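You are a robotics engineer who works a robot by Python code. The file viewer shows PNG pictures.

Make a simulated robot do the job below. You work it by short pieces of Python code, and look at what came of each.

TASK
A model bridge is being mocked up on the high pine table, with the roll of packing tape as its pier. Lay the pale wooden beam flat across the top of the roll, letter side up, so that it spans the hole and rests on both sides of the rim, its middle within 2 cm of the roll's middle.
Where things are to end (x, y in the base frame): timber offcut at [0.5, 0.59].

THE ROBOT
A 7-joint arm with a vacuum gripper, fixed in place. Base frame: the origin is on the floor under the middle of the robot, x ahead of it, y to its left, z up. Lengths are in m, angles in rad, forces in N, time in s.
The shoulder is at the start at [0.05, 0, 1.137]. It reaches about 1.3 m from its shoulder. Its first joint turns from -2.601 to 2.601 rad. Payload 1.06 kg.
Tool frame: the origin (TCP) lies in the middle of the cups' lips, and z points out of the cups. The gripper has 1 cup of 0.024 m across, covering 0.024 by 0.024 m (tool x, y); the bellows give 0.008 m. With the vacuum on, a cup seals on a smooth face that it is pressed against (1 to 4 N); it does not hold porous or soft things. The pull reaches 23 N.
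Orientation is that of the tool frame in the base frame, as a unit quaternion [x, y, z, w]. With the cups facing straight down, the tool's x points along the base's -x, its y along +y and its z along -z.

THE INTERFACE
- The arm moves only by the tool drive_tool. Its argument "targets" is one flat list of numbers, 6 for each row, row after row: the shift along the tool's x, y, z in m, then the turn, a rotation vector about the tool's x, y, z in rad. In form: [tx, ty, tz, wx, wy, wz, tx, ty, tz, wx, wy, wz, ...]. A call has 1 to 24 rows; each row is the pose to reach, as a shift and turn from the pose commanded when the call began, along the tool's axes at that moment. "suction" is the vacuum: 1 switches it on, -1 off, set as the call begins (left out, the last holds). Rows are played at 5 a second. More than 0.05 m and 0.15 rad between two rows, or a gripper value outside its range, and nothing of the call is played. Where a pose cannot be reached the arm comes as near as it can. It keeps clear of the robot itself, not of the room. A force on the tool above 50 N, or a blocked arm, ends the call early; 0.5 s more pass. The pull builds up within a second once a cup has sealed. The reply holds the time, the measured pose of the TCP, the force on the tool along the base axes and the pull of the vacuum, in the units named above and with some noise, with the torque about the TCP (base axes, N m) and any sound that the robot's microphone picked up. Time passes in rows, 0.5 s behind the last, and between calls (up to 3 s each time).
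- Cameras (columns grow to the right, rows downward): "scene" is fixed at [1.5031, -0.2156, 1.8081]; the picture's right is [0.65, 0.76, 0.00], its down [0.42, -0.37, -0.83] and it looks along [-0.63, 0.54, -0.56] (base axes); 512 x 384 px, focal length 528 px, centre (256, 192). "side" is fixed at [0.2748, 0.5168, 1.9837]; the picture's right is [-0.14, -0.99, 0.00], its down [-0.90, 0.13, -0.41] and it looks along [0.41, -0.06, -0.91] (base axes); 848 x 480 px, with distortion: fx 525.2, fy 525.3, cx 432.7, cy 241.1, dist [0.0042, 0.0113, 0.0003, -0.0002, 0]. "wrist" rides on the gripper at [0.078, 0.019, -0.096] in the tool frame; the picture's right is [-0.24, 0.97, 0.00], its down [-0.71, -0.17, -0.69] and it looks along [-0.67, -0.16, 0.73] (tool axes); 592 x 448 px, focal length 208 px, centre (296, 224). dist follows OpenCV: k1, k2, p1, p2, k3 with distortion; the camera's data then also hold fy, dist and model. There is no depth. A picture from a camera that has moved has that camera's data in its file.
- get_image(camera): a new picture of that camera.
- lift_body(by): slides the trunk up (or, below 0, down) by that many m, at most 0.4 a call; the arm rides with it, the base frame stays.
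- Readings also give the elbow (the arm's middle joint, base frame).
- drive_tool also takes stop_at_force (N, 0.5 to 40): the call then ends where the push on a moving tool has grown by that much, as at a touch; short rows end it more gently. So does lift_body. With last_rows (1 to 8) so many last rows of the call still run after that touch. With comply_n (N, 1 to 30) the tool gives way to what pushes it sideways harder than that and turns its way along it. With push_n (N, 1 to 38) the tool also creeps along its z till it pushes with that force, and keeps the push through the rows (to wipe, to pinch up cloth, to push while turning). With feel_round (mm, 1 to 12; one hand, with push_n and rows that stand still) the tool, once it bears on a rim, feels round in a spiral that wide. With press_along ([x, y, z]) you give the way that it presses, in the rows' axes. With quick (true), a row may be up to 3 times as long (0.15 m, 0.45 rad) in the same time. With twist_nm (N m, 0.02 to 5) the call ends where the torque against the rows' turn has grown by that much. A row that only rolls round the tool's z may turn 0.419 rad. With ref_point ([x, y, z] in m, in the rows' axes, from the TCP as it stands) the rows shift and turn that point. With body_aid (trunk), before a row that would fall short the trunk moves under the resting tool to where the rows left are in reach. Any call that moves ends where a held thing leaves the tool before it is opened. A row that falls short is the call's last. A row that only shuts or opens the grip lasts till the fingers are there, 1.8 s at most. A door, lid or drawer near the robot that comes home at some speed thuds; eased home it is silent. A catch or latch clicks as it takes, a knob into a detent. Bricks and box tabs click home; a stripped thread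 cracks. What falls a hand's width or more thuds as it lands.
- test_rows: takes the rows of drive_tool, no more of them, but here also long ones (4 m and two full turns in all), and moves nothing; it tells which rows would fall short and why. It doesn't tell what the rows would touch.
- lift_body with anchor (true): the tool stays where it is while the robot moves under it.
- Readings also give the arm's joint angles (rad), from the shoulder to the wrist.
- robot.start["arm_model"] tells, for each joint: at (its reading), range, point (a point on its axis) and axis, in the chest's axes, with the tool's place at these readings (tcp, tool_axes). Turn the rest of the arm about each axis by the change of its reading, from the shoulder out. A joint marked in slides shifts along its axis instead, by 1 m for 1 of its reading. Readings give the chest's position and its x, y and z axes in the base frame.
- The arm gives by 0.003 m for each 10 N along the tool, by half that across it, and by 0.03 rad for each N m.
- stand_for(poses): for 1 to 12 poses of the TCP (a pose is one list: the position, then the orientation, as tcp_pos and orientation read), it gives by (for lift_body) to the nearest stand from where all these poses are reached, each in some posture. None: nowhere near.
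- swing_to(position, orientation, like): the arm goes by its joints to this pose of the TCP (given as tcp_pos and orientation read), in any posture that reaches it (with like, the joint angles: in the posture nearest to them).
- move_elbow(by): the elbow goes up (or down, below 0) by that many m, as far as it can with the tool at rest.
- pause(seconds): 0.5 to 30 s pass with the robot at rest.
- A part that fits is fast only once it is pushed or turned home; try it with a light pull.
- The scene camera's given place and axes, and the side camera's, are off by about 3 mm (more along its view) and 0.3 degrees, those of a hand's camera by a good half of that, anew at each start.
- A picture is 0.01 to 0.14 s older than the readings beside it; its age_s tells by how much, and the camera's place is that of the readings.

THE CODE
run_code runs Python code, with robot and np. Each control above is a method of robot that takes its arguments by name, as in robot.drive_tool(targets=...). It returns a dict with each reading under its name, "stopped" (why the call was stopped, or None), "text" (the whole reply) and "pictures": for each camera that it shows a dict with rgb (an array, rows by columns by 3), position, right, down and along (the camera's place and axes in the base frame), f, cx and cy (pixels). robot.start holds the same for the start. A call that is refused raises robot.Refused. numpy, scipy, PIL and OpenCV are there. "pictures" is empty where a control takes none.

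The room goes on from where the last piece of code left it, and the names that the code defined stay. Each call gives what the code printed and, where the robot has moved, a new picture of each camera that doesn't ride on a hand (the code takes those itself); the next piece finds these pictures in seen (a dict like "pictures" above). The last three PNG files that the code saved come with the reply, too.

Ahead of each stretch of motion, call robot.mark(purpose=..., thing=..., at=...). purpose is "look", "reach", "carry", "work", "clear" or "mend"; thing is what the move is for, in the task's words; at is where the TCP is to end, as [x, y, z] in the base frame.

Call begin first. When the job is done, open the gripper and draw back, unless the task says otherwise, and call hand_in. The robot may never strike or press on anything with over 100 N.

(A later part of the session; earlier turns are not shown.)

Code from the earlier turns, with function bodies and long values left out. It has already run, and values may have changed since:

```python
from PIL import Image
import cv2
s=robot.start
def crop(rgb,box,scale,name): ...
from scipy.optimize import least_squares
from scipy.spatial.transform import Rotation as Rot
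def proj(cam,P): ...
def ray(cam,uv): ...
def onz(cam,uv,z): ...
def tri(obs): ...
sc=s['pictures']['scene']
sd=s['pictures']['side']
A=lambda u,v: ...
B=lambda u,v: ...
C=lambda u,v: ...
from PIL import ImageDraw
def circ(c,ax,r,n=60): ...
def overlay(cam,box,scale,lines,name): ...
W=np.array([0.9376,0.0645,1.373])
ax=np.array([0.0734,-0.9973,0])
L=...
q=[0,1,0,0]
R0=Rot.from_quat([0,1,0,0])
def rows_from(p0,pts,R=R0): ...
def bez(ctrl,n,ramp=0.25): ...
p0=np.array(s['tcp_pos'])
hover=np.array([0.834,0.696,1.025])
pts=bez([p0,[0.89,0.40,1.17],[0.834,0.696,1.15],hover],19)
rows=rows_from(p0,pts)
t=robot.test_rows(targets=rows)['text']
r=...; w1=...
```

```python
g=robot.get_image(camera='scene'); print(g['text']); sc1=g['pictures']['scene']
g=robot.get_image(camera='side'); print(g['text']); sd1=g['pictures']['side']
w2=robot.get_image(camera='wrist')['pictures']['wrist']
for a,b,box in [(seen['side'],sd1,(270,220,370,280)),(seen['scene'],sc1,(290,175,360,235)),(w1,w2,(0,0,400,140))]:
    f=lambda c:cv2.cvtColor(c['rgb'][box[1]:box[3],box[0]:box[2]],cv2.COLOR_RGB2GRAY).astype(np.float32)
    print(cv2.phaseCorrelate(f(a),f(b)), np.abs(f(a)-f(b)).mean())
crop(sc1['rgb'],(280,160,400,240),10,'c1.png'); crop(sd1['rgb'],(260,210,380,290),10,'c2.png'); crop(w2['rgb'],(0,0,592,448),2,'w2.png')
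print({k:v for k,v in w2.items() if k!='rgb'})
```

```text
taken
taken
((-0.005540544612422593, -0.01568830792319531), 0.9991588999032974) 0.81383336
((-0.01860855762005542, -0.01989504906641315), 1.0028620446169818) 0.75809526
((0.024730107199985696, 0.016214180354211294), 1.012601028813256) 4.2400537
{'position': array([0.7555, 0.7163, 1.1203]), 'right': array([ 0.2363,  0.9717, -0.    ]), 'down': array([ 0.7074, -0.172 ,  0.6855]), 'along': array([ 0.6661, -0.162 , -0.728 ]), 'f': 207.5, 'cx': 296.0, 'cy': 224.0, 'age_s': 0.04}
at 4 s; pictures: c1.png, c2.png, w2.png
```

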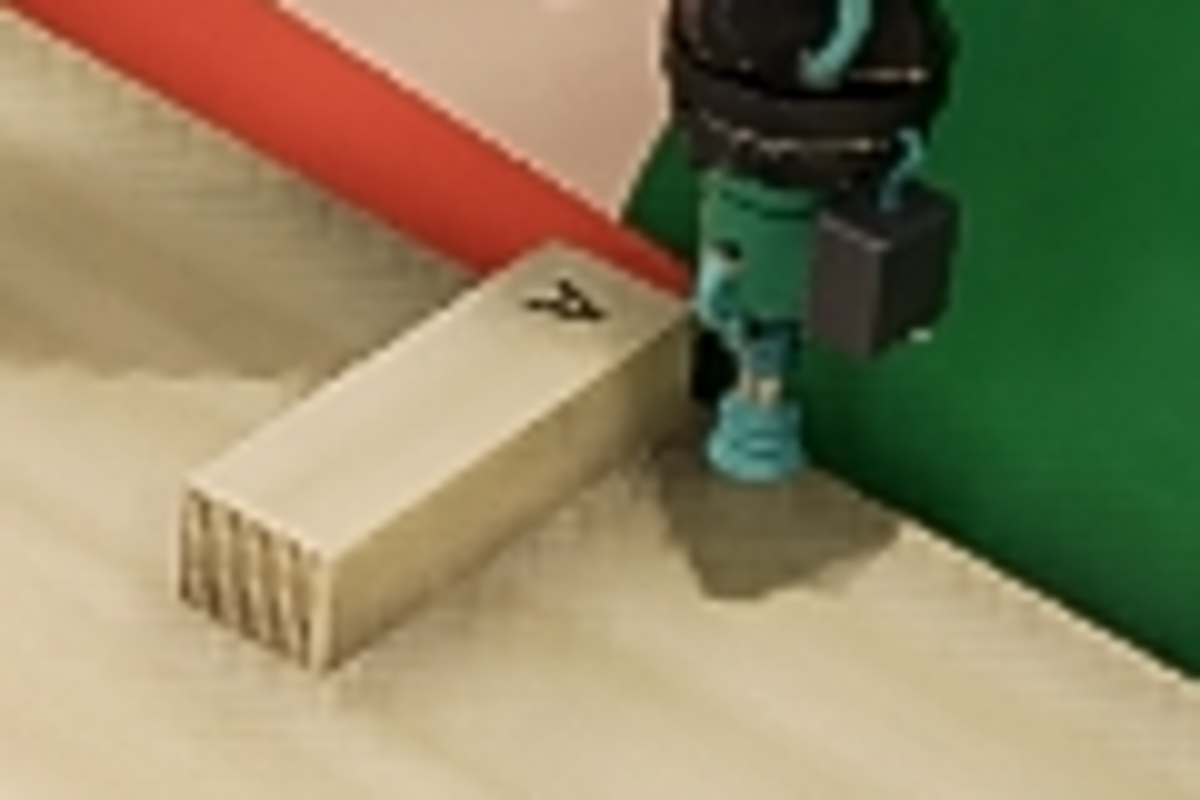

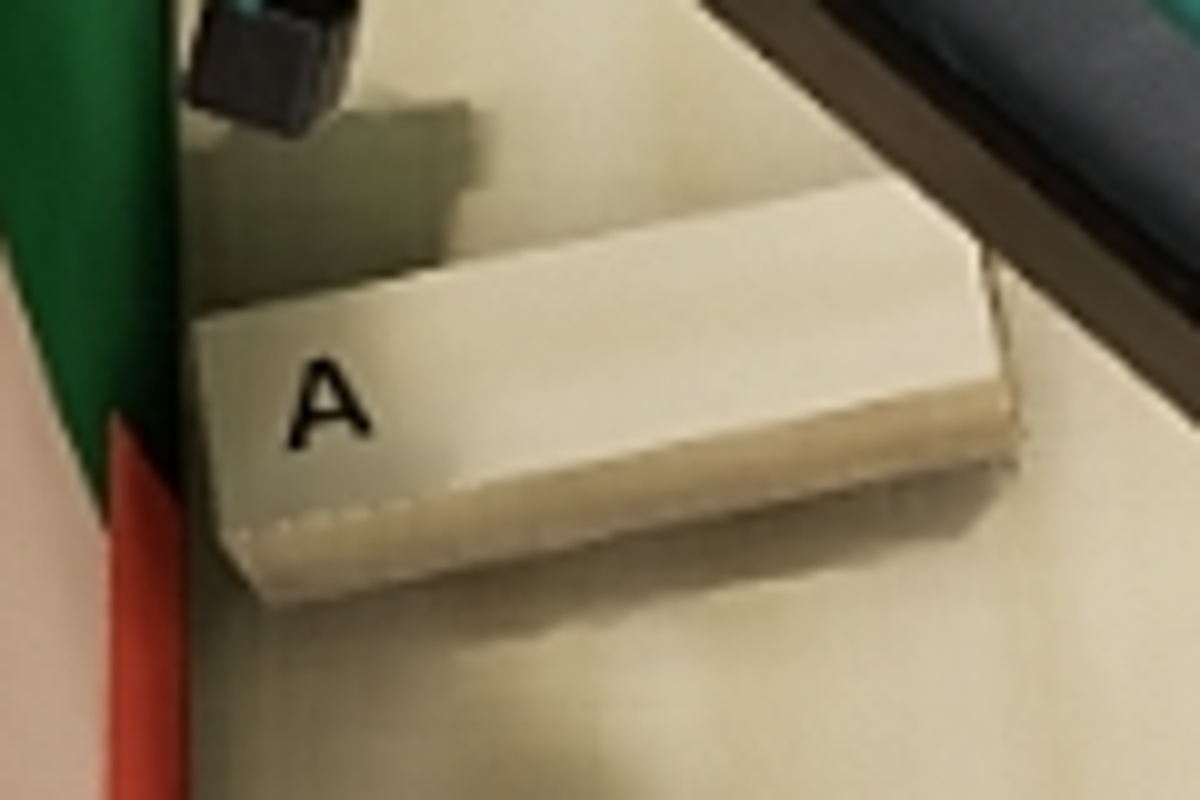

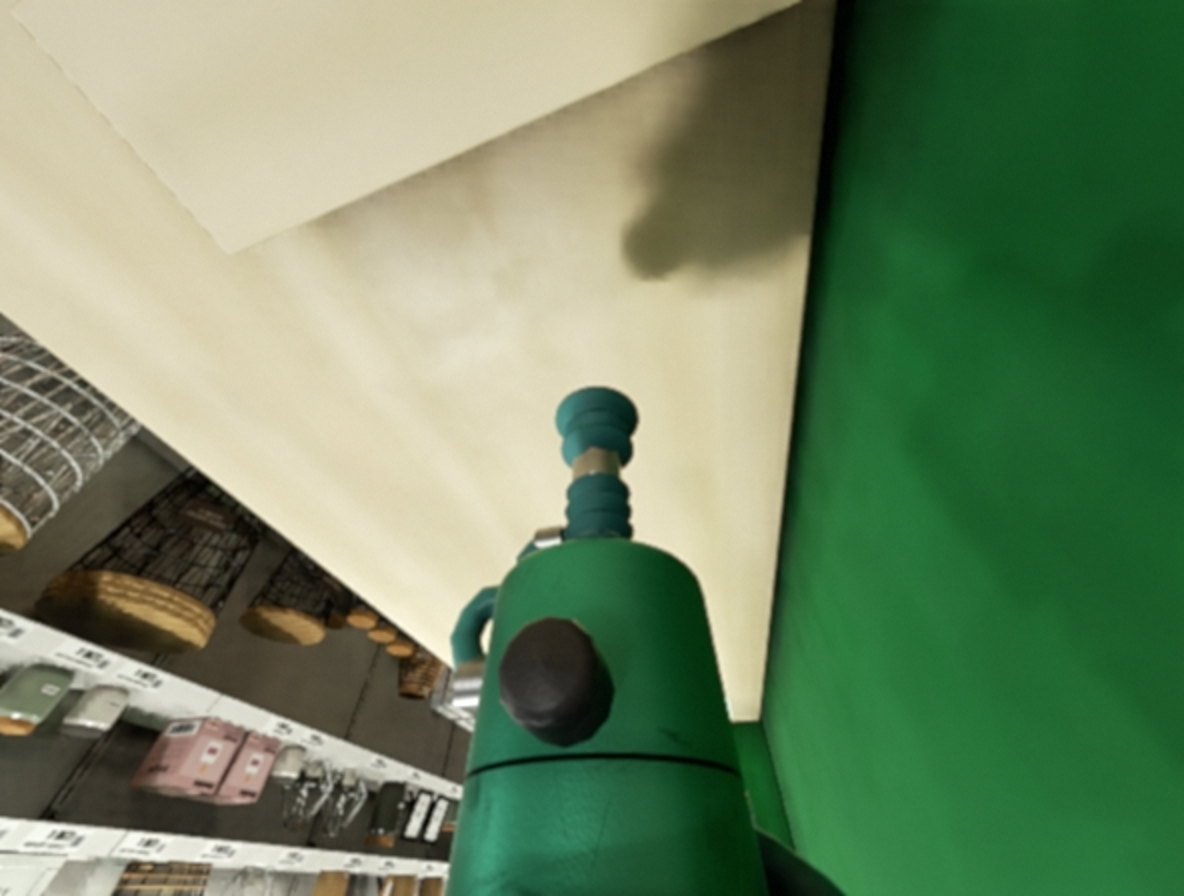

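```python
A1=lambda u,v:np.array([280+u/10,160+v/10]); B1=lambda u,v:np.array([260+u/10,210+v/10])
def corner(p,sx,sy,sz,dims=(0.05,0.16,0.04)):
    x,y,z,a=p[:4]; return np.array([x,y,z])+Rot.from_euler('z',a).apply([sx*dims[0]/2,sy*dims[1]/2,-sz*dims[2]])
obs=[(sc1,(-1,-1,0),A1(187,483)),(sc1,(1,-1,0),A1(328,562)),(sc1,(1,1,0),A1(695,305)),(sc1,(-1,1,0),A1(552,238)),(sc1,(-1,-1,1),A1(180,598)),(sc1,(1,-1,1),A1(322,678)),
     (sd1,(1,1,0),B1(195,322)),(sd1,(-1,1,0),B1(222,540)),(sd1,(-1,-1,0),B1(1000,372)),(sd1,(-1,1,1),B1(268,608)),(sd1,(-1,-1,1),B1(1015,447))]
f=least_squares(lambda p:np.concatenate([proj(c,corner(p,*k))[0]-uv for c,k,uv in obs]),[.74,.68,.99,0]); print(f.x,f.fun.round(2))
f2=least_squares(lambda p:np.concatenate([proj(c,corner(p,*k,dims=p[4:]))[0]-uv for c,k,uv in obs]),[.74,.68,.99,0,.05,.16,.04]); print(f2.x,f2.fun.round(2))
for z in (0.992,0.995,0.998):
    a=onz(w2,(230/2,254/2),z); b=onz(w2,(12/2,12/2),z); c=onz(w2,(802/2,2/2),z)
    u=(c-a)/np.linalg.norm(c-a)
    print(z,a.round(4),b.round(4),c.round(4),np.linalg.norm(a-b),np.linalg.norm(a-c),((a+b)/2+0.08*u).round(4))
print(corner(f.x,1,-1,0),corner(f.x,-1,-1,0),corner(f.x,1,1,0))
print(proj(w2,r['tcp_pos'])*2,(proj(sc1,r['tcp_pos'])-[280,160])*10)
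```

```text
[0.73901186 0.68806191 0.99319427 0.09430878] [-0.28 -0.36  0.48 -0.41  0.1   0.32 -0.2   0.15 -0.25  0.25  0.15  0.22
 -0.38 -0.2  -0.28 -0.07 -0.17  0.05  0.12  0.19  0.71  0.05]
[0.73883841 0.68812015 0.992672   0.09391066 0.0491013  0.15966421
 0.03890171] [-0.15 -0.2   0.32 -0.39 -0.12  0.41 -0.15  0.36 -0.11  0.07  0.03 -0.1
 -0.23  0.15 -0.19 -0.12 -0.28  0.07  0.07 -0.06  0.54 -0.13]
0.992 [0.7713 0.6026 0.992 ] [0.7194 0.5976 0.992 ] [0.7577 0.7614 0.992 ] 0.052145014884688555 0.1593596840759639 [0.7385 0.6798 0.992 ]
0.995 [0.771  0.6053 0.995 ] [0.7203 0.6004 0.995 ] [0.7577 0.7603 0.995 ] 0.0509257238117808 0.15563342490037627 [0.7388 0.6825 0.995 ]
0.998 [0.7706 0.6079 0.998 ] [0.7211 0.6032 0.998 ] [0.7576 0.7593 0.998 ] 0.04970643273887305 0.1519071657247886 [0.739  0.6853 0.998 ]
[0.77143429 0.61077164 0.99319427] [0.72165648 0.60606319 0.99319427] [0.75636724 0.77006064 0.99319427]
[[594.32905447 422.773029  ]] [[751.79055248 436.55873697]]
at 4 s; pictures: none, as the robot has not moved
```

```python
cmd=hover.copy(); h2=np.array([0.7395,0.6850,1.013])
pts=bez([cmd,[0.77,0.688,1.028],[0.7395,0.685,1.028],h2],5,ramp=0.45); print(pts.round(4))
robot.mark(purpose='reach',thing='pale wooden beam',at=[0.739,0.686,0.995])
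r=robot.drive_tool(targets=rows_from(cmd,pts)); cmd=h2.copy(); print(r['text'])
w3=robot.get_image(camera='wrist')['pictures']['wrist']
def top(p): return np.array([corner(p,*k,0) for k in [(-1,-1),(1,-1),(1,1),(-1,1),(-1,-1)]])
overlay(w3,(0,0,592,448),2,[(top([0.739,0.686,0.996,0.092]),'red'),(circ([r['tcp_pos'][0],r['tcp_pos'][1],0.996],[0,0,1],0.012),'blue')],'w3.png')
```

```text
[[0.824  0.6948 1.0255]
 [0.7986 0.6917 1.0264]
 [0.7692 0.6882 1.0262]
 [0.7445 0.6855 1.0212]
 [0.7395 0.685  1.013 ]]
time: 5.8
tcp_pos: [0.7379, 0.6879, 1.0132]
orientation: [0.0, 1.0, 0.0, 0.0]
contact_force: [0.1, 0.1, -0.3]
ft_torque: [-0.01, -0.01, 0.02]
pull: 0.0
joint angles: [-0.784, 1.642, 0.265, 0.229, 0.0, -1.642, 0.785]
elbow: [0.6657, 0.6166, 1.1973]
joints allow a turn about the tool's z of: [2.094, -3.665]
trunk travel left (down, up): [-0.632, 0.078]
chest position: [-0.001, 0.0006, 1.1364]
chest axes: [[1.0, 0.0, 0.0], [0.0, 1.0, -0.0001], [0.0, 0.0001, 1.0]]
at 6 s; pictures: scene, side, w3.png
```

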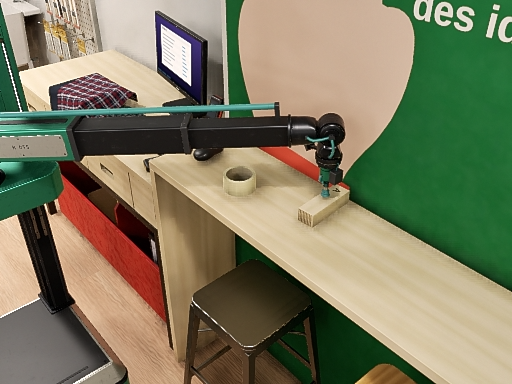

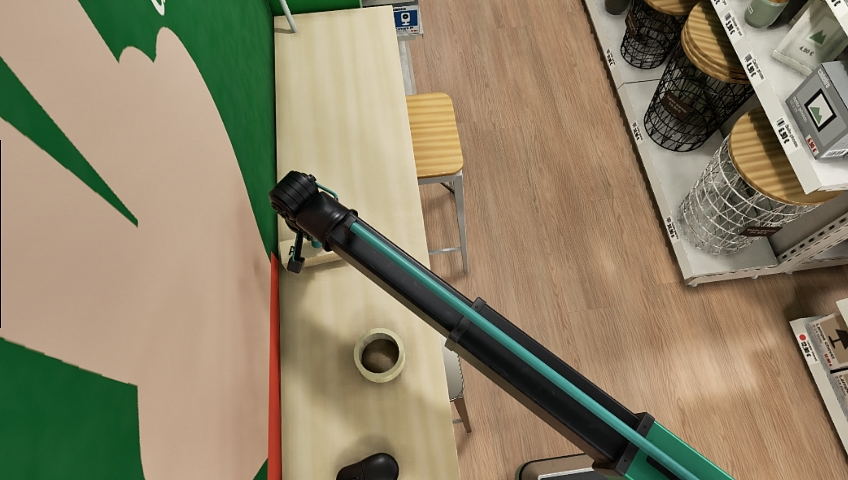

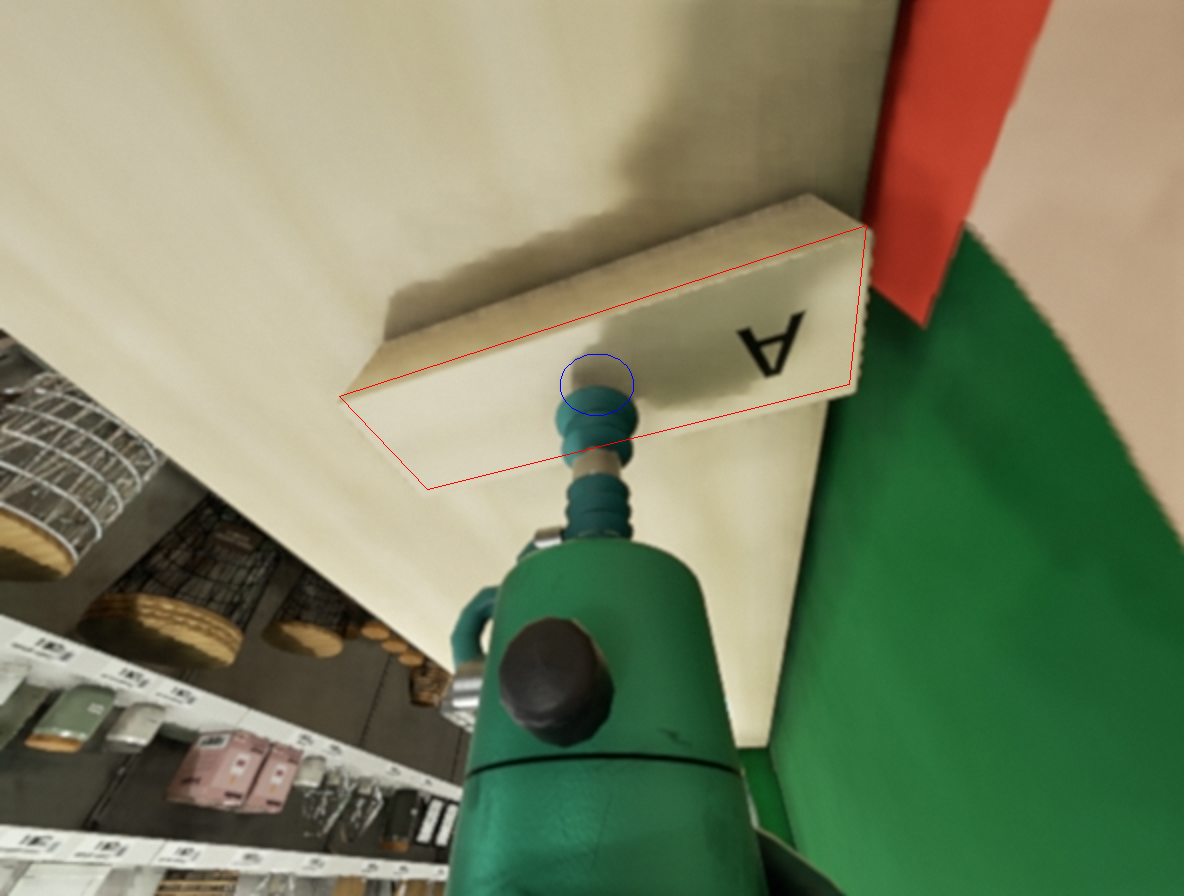

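```python
rows=[]
for i,dz in enumerate([0.005,0.010,0.014,0.017,0.020,0.023,0.026]):
    k=min(1,(i+1)/2); rows+=[-0.0013*k,-0.0005*k,dz,0,0,0]
robot.mark(purpose='reach',thing='pale wooden beam',at=[0.739,0.687,0.996])
r=robot.drive_tool(targets=rows,suction=1,stop_at_force=3.5); print(r['text'])
w4=robot.get_image(camera='wrist')['pictures']['wrist']; crop(w4['rgb'],(0,0,592,448),2,'w4.png')
```

```text
time: 7.2
tcp_pos: [0.741, 0.6863, 1.0009]
orientation: [0.0, 1.0, 0.0, 0.0]
contact_force: [0.6, 0.3, -0.6]
ft_torque: [0.0, 0.05, -0.02]
pull: 23.0
joint angles: [-0.782, 1.628, 0.267, 0.229, 0.0, -1.628, 0.784]
elbow: [0.6703, 0.616, 1.1871]
joints allow a turn about the tool's z of: [2.094, -3.665]
trunk travel left (down, up): [-0.632, 0.078]
chest position: [-0.0011, 0.0006, 1.1363]
chest axes: [[1.0, 0.0, 0.0001], [0.0, 1.0, 0.0], [-0.0001, 0.0, 1.0]]
stopped in row 5: the force on the tool changed by as much as was asked; the commanded pose now lies on the row's line, as far along as the tool got
at 7 s; pictures: scene, side, w4.png
```

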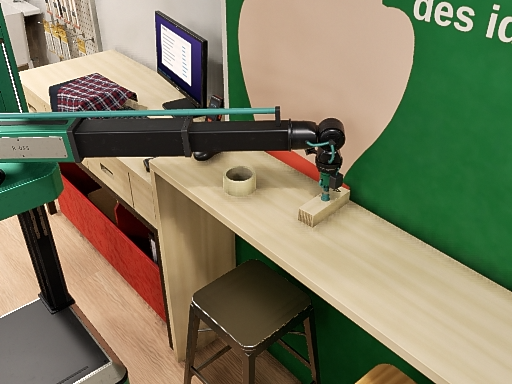

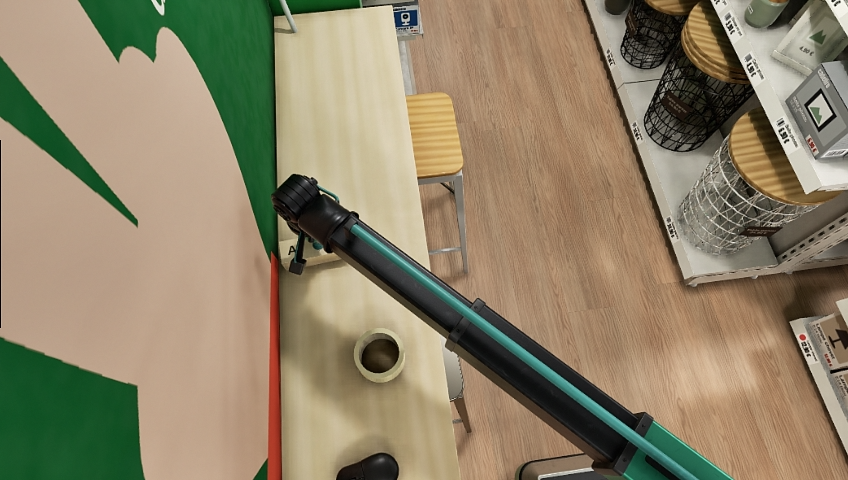

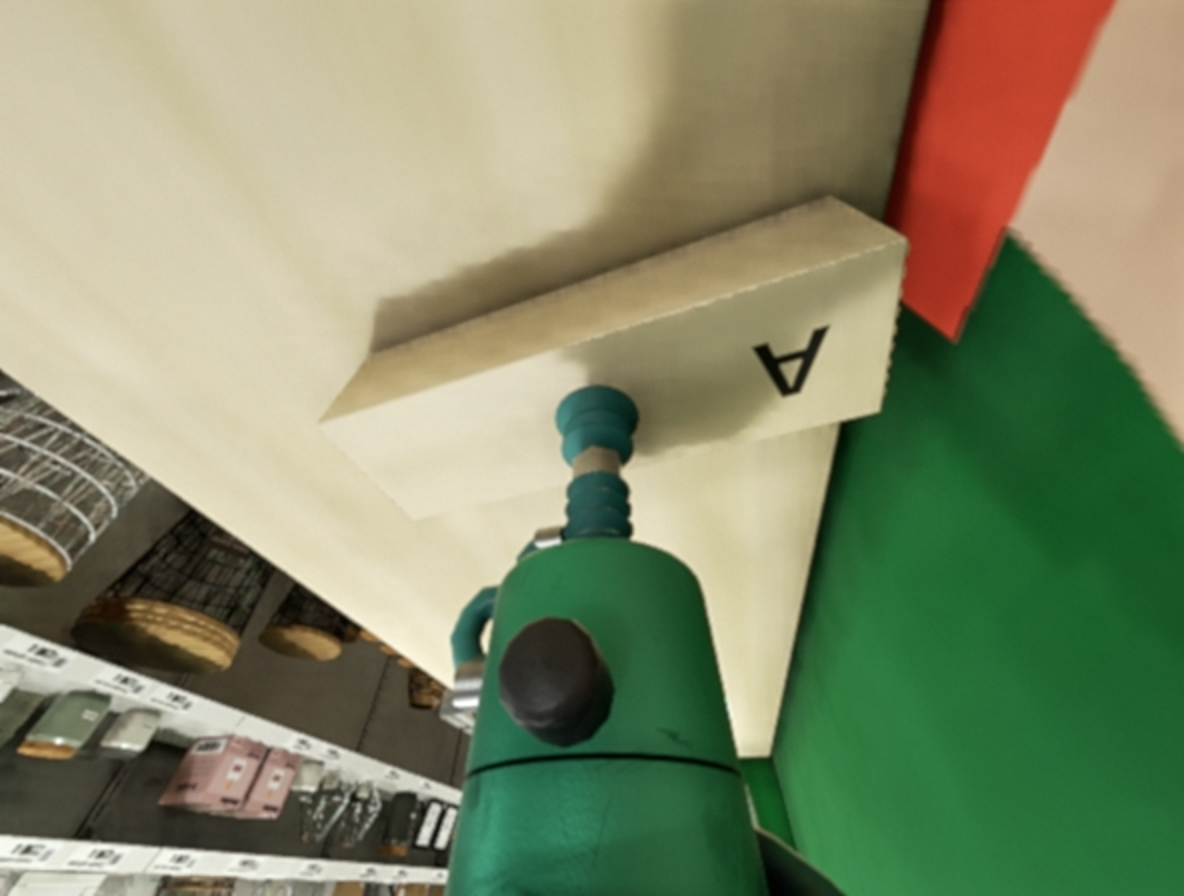

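```python
tcp=np.array(r['tcp_pos'])
ob=[((-1,-1,0),(320,422)),((1,-1,0),(413,520)),((1,1,0),(880,412)),((-1,1,0),(906,240)),((-1,1,1),(830,195)),((-1,-1,1),(370,352))]
fb=least_squares(lambda p:np.concatenate([proj(w4,corner(p,*k))[0]-np.array(uv)/2 for k,uv in ob]),[.74,.68,.99,0]); print(fb.x,fb.fun.round(2)); off=fb.x[:3]-tcp; print('beam - tcp',off)
h3=np.array([0.4985-off[0],0.587-off[1],1.068])
pts=bez([tcp,tcp+[0,-0.003,0.13],[h3[0]+0.03,h3[1]+0.01,1.125],h3],14,ramp=0.35); print(pts.round(3))
rows=rows_from(tcp,pts); t=robot.test_rows(targets=rows)['text']; print(t)
if 'every row' in t and np.linalg.norm(off[:2])<0.008:
    robot.mark(purpose='carry',thing='pale wooden beam',at=[round(h3[0],3),round(h3[1],3),1.048])
    r=robot.drive_tool(targets=rows); print(r['text'])
    w5=robot.get_image(camera='wrist')['pictures']['wrist']
    overlay(w5,(0,0,592,448),2,[(circ([0.4985,0.587,1.008],[0,0,1],0.0475),'red'),(circ([0.4985,0.587,1.008],[0,0,1],0.038),'red'),(circ([0.4985,0.587,0.96],[0,0,1],0.0475),'blue')],'w5.png')
```

```text
[0.73900581 0.6864139  1.00024975 0.09170288] [-1.15  0.07  1.61 -0.97 -0.84 -0.09  0.53 -0.04  0.17  0.21 -0.22  0.77]
beam - tcp [-0.00199419  0.0001139  -0.00065025]
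[[0.741 0.686 1.006]
 [0.739 0.685 1.02 ]
 [0.733 0.682 1.041]
 [0.718 0.675 1.064]
 [0.696 0.666 1.083]
 [0.67  0.655 1.096]
 [0.642 0.643 1.103]
 [0.613 0.631 1.106]
 [0.584 0.62  1.106]
 [0.556 0.608 1.101]
 [0.531 0.598 1.093]
 [0.513 0.591 1.082]
 [0.503 0.588 1.072]
 [0.5   0.587 1.068]]
every row is in reach
time: 10.4
tcp_pos: [0.5001, 0.5862, 1.0667]
orientation: [0.0, 1.0, 0.0, 0.0]
contact_force: [-0.1, 0.4, -1.8]
ft_torque: [-0.02, 0.02, -0.01]
pull: 22.9
joint angles: [-0.916, 1.737, 0.152, 0.117, 0.0, -1.737, 0.916]
elbow: [0.4406, 0.5105, 1.2447]
joints allow a turn about the tool's z of: [2.094, -3.84]
trunk travel left (down, up): [-0.632, 0.078]
chest position: [-0.001, 0.0007, 1.1364]
chest axes: [[1.0, 0.0, 0.0], [0.0, 1.0, -0.0002], [0.0, 0.0002, 1.0]]
at 10 s; pictures: scene, side, w5.png
```

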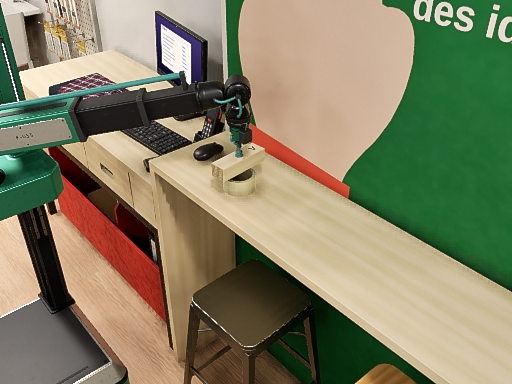

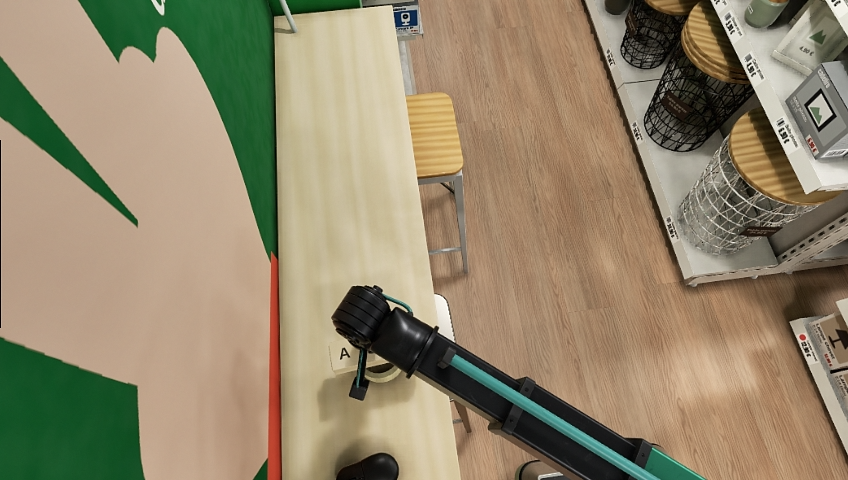

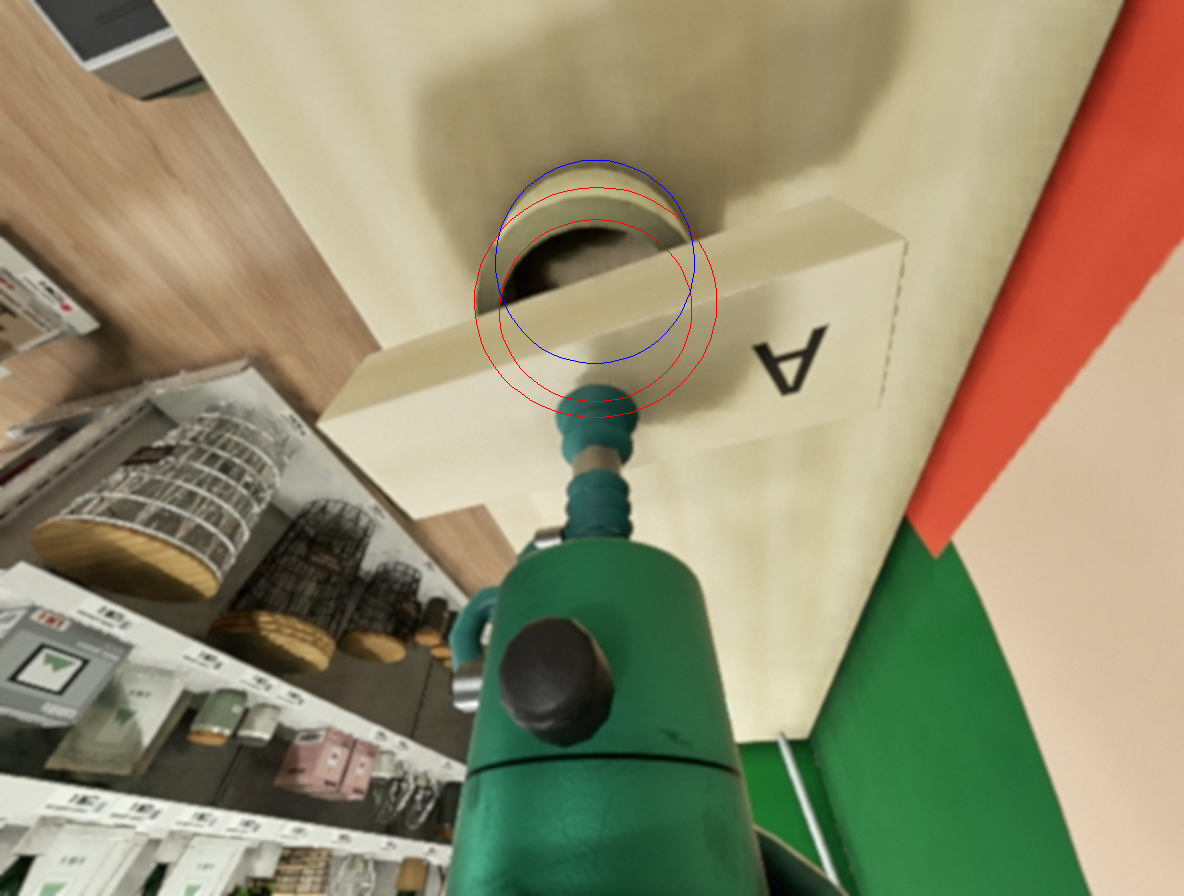

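```python
rows=[]
for i,dz in enumerate([0.005,0.010,0.014,0.017,0.019,0.021,0.023,0.025,0.027]):
    k=min(1,(i+1)/2); rows+=[-0.002*k,0.0003*k,dz,0,0,0]
robot.mark(purpose='carry',thing='pale wooden beam',at=[0.502,0.587,1.048])
r=robot.drive_tool(targets=rows,stop_at_force=3.5); print(r['text'])
w6=robot.get_image(camera='wrist')['pictures']['wrist']; crop(w6['rgb'],(0,0,592,448),2,'w6.png')
sc2=robot.get_image(camera='scene')['pictures']['scene']; crop(sc2['rgb'],(190,125,290,205),10,'c1.png')
```

```text
time: 12.5
tcp_pos: [0.5003, 0.5868, 1.0474]
orientation: [0.0, 1.0, 0.0, 0.0]
contact_force: [0.0, -0.1, -1.8]
ft_torque: [0.02, 0.0, -0.01]
pull: 22.4
joint angles: [-0.915, 1.71, 0.15, 0.117, 0.0, -1.71, 0.916]
elbow: [0.4395, 0.5076, 1.2236]
joints allow a turn about the tool's z of: [2.094, -3.84]
trunk travel left (down, up): [-0.632, 0.078]
chest position: [-0.001, 0.0006, 1.1363]
chest axes: [[1.0, 0.0, 0.0], [0.0, 1.0, -0.0001], [0.0, 0.0001, 1.0]]
stopped in row 8: the force on the tool changed by as much as was asked; the commanded pose now lies on the row's line, as far along as the tool got
at 13 s; pictures: scene, side, w6.png, c1.png
```

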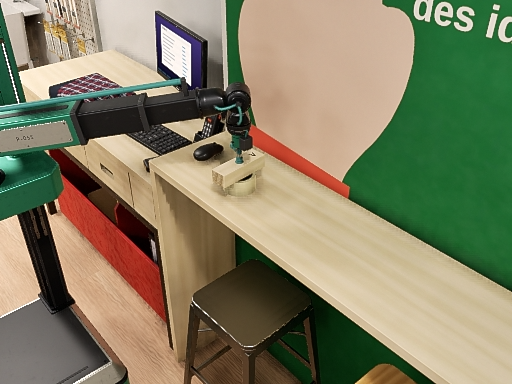

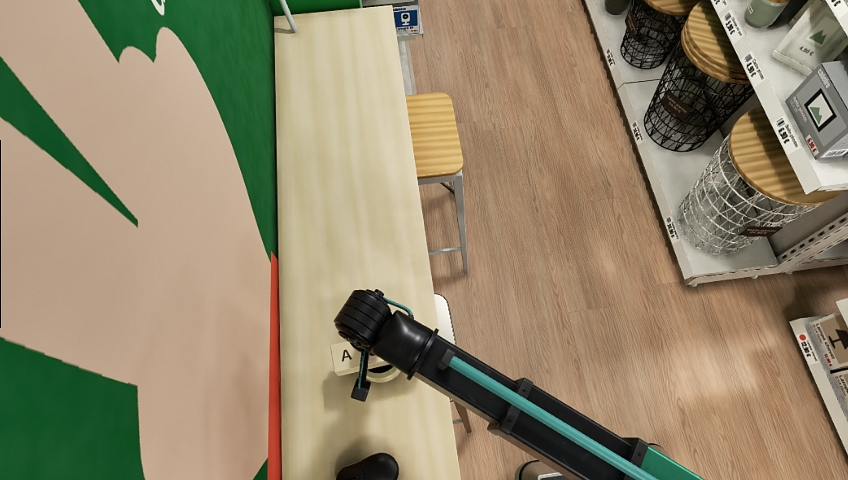

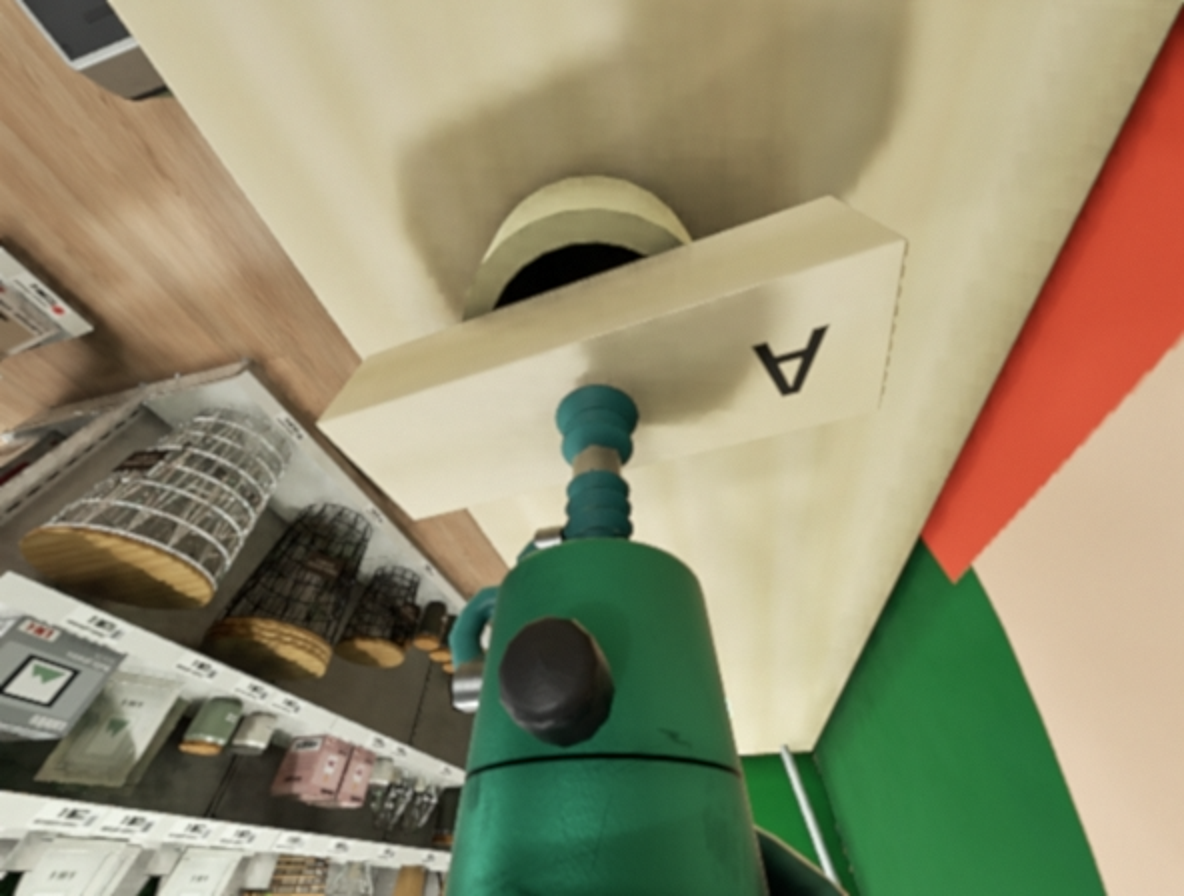

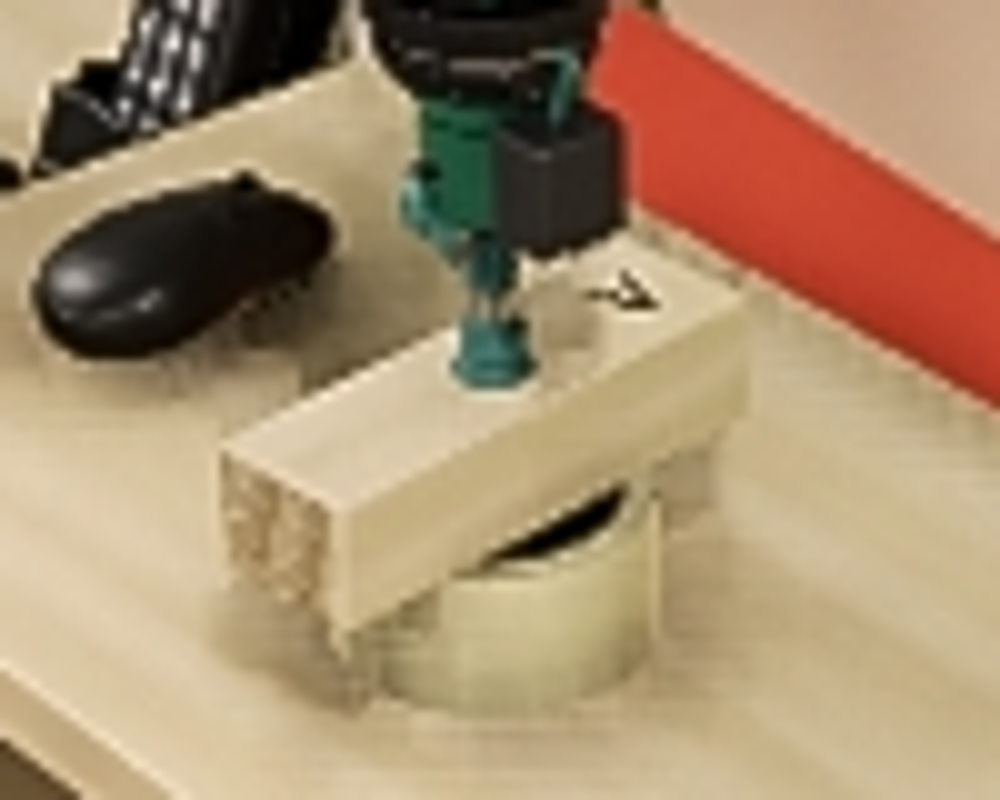

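```python
robot.mark(purpose='carry',thing='pale wooden beam',at=[0.500,0.587,1.046])
r=robot.drive_tool(targets=[0,0,0.0013,0,0,0]); print(r['text'])
```

```text
time: 12.8
tcp_pos: [0.5004, 0.5869, 1.0471]
orientation: [0.0, 1.0, 0.0, 0.0]
contact_force: [0.0, -0.3, 0.9]
ft_torque: [0.0, 0.02, -0.01]
pull: 22.7
joint angles: [-0.915, 1.709, 0.15, 0.117, 0.0, -1.709, 0.916]
elbow: [0.4403, 0.5092, 1.2278]
joints allow a turn about the tool's z of: [2.094, -3.84]
trunk travel left (down, up): [-0.632, 0.078]
chest position: [-0.0011, 0.0006, 1.1364]
chest axes: [[1.0, 0.0, 0.0001], [0.0, 1.0, -0.0001], [-0.0001, 0.0001, 1.0]]
at 13 s; pictures: scene, side
```

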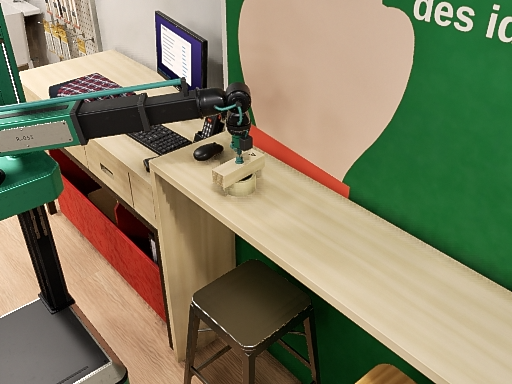

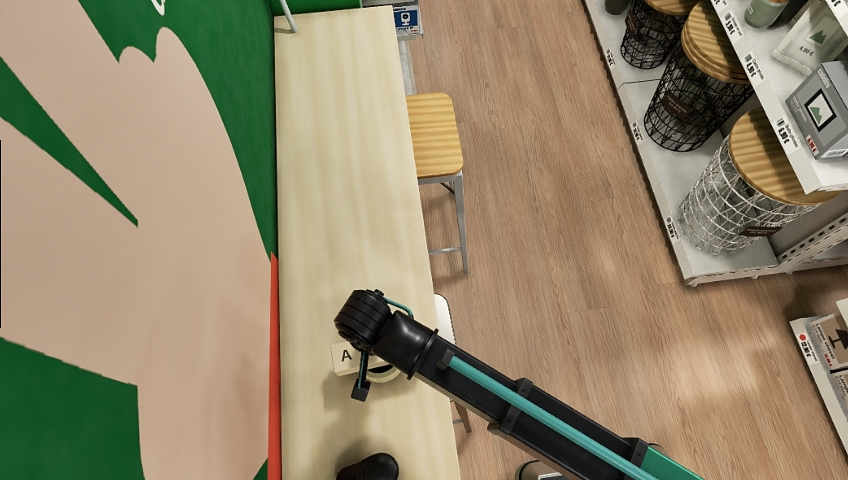

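```python
end=np.array([0.53,0.43,1.19])
robot.mark(purpose='clear',thing='pale wooden beam',at=[float(x) for x in end])
r=robot.drive_tool(targets=[0,0,0,0,0,0],suction=-1); print(r['text'])
if r['pull']<2:
    tcp=np.array(r['tcp_pos'])
    pts=bez([tcp,tcp+[0,0,0.08],tcp+[0.005,-0.03,0.13],end],9,ramp=0.4)
    r=robot.drive_tool(targets=rows_from(tcp,pts)); print(r['text'])
sc3=robot.get_image(camera='scene')['pictures']['scene']; crop(sc3['rgb'],(190,125,290,205),10,'c1.png')
sd3=robot.get_image(camera='side')['pictures']['side']; crop(sd3['rgb'],(320,310,430,400),10,'c2.png')
```

```text
time: 13.8
tcp_pos: [0.4999, 0.5868, 1.0453]
orientation: [0.0, 1.0, 0.0, 0.0]
contact_force: [-1.0, 0.0, 0.0]
mean force: [0.01, 0.01, 1.01]
ft_torque: [-0.02, 0.01, -0.02]
pull: 0.1
joint angles: [-0.916, 1.709, 0.15, 0.117, 0.0, -1.707, 0.916]
elbow: [0.4388, 0.5072, 1.2229]
joints allow a turn about the tool's z of: [2.094, -3.84]
trunk travel left (down, up): [-0.632, 0.078]
chest position: [-0.0011, 0.0006, 1.1364]
chest axes: [[1.0, 0.0, 0.0001], [0.0, 1.0, -0.0001], [-0.0001, 0.0001, 1.0]]
time: 16.1
tcp_pos: [0.5312, 0.4306, 1.1919]
orientation: [0.0, 1.0, 0.0, 0.0]
contact_force: [0.0, 0.7, -0.7]
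ft_torque: [-0.01, -0.02, 0.0]
pull: 0.1
joint angles: [-0.73, 1.937, 0.122, 0.091, 0.0, -1.937, 0.73]
elbow: [0.4604, 0.3678, 1.3484]
joints allow a turn about the tool's z of: [2.269, -0.698]
trunk travel left (down, up): [-0.632, 0.078]
chest position: [-0.001, 0.0006, 1.1364]
chest axes: [[1.0, 0.0, 0.0], [0.0, 1.0, -0.0001], [0.0, 0.0001, 1.0]]
at 16 s; pictures: scene, side, c1.png, c2.png
```

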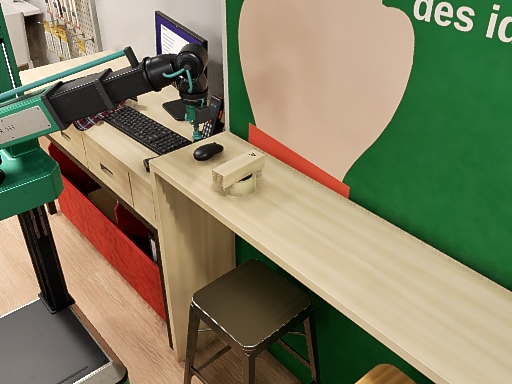

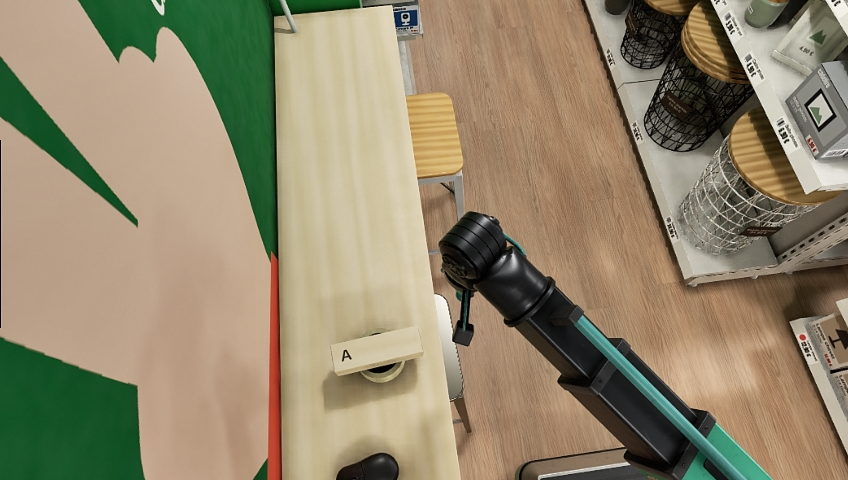

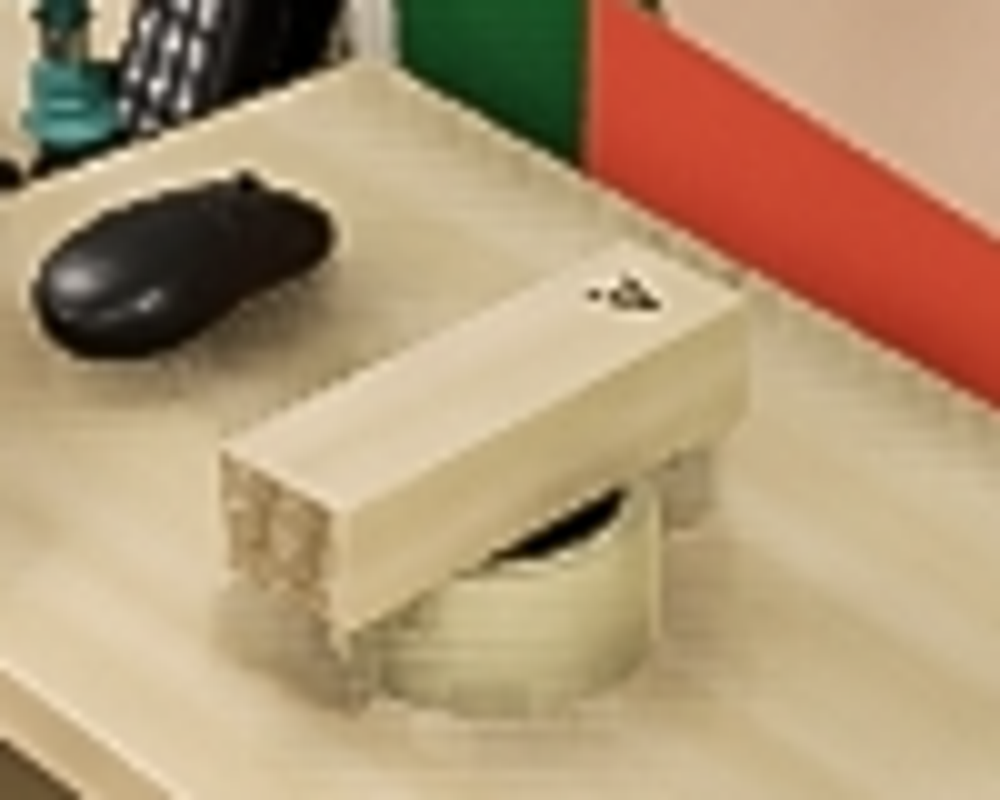

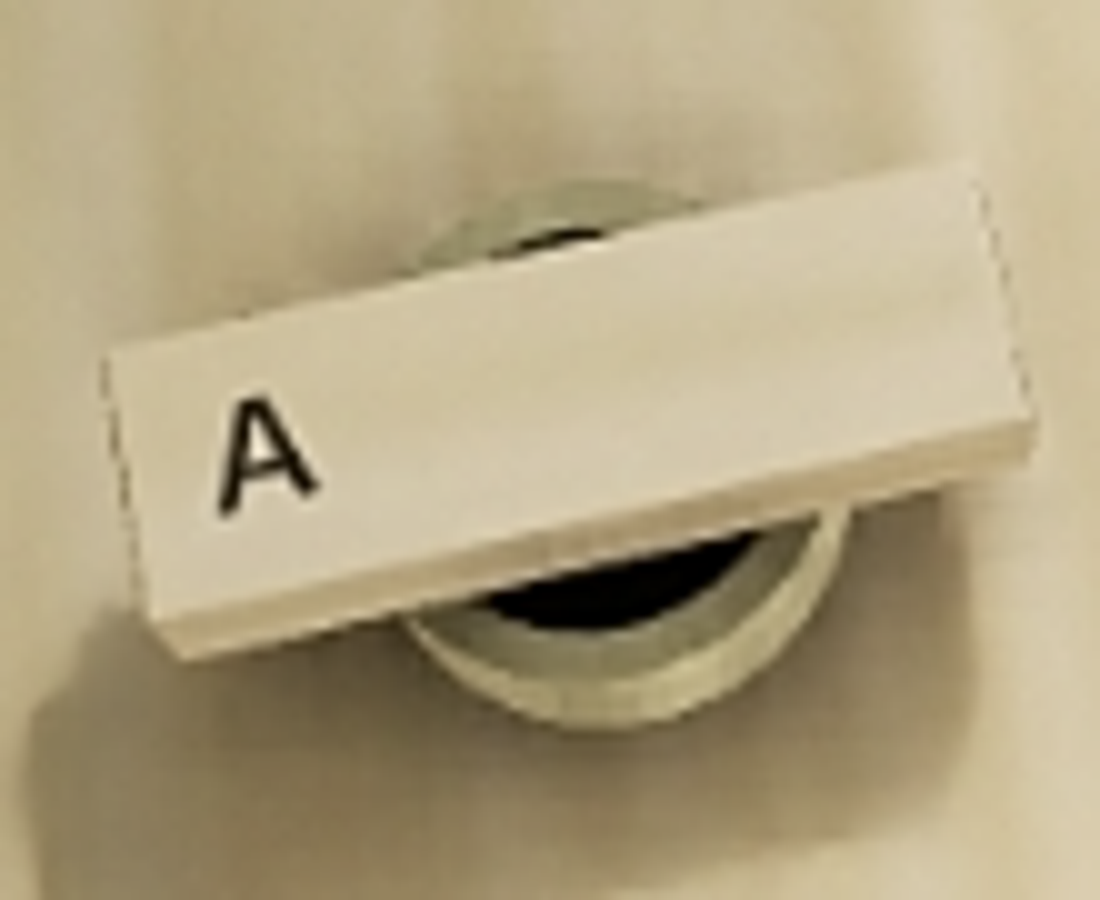

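```python
A3=lambda u,v:np.array([190+u/10,125+v/10]); B3=lambda u,v:np.array([320+u/10,310+v/10])
Ps=np.array([tri([(sc3,a),(sd3,b)])[0] for a,b in [(A3(220,447),B3(1033,416)),(A3(340,513),B3(972,157)),(A3(745,295),B3(106,356)),(A3(622,240),B3(148,622))]])
print(Ps.round(4), Ps.mean(0).round(4))
roll=onz(sd3,B3(590,430),1.0006); print(roll, np.linalg.norm(Ps.mean(0)[:2]-roll[:2]))
```

```text
[[0.4806 0.5053 1.0396]
 [0.5293 0.51   1.0395]
 [0.5142 0.6697 1.0407]
 [0.4658 0.665  1.0402]] [0.4975 0.5875 1.04  ]
[0.4979612  0.58733361 1.0006    ] 0.0004897113176278909
at 16 s; pictures: none, as the robot has not moved
```

Request:
hand_in()

```text
Handed in.
```

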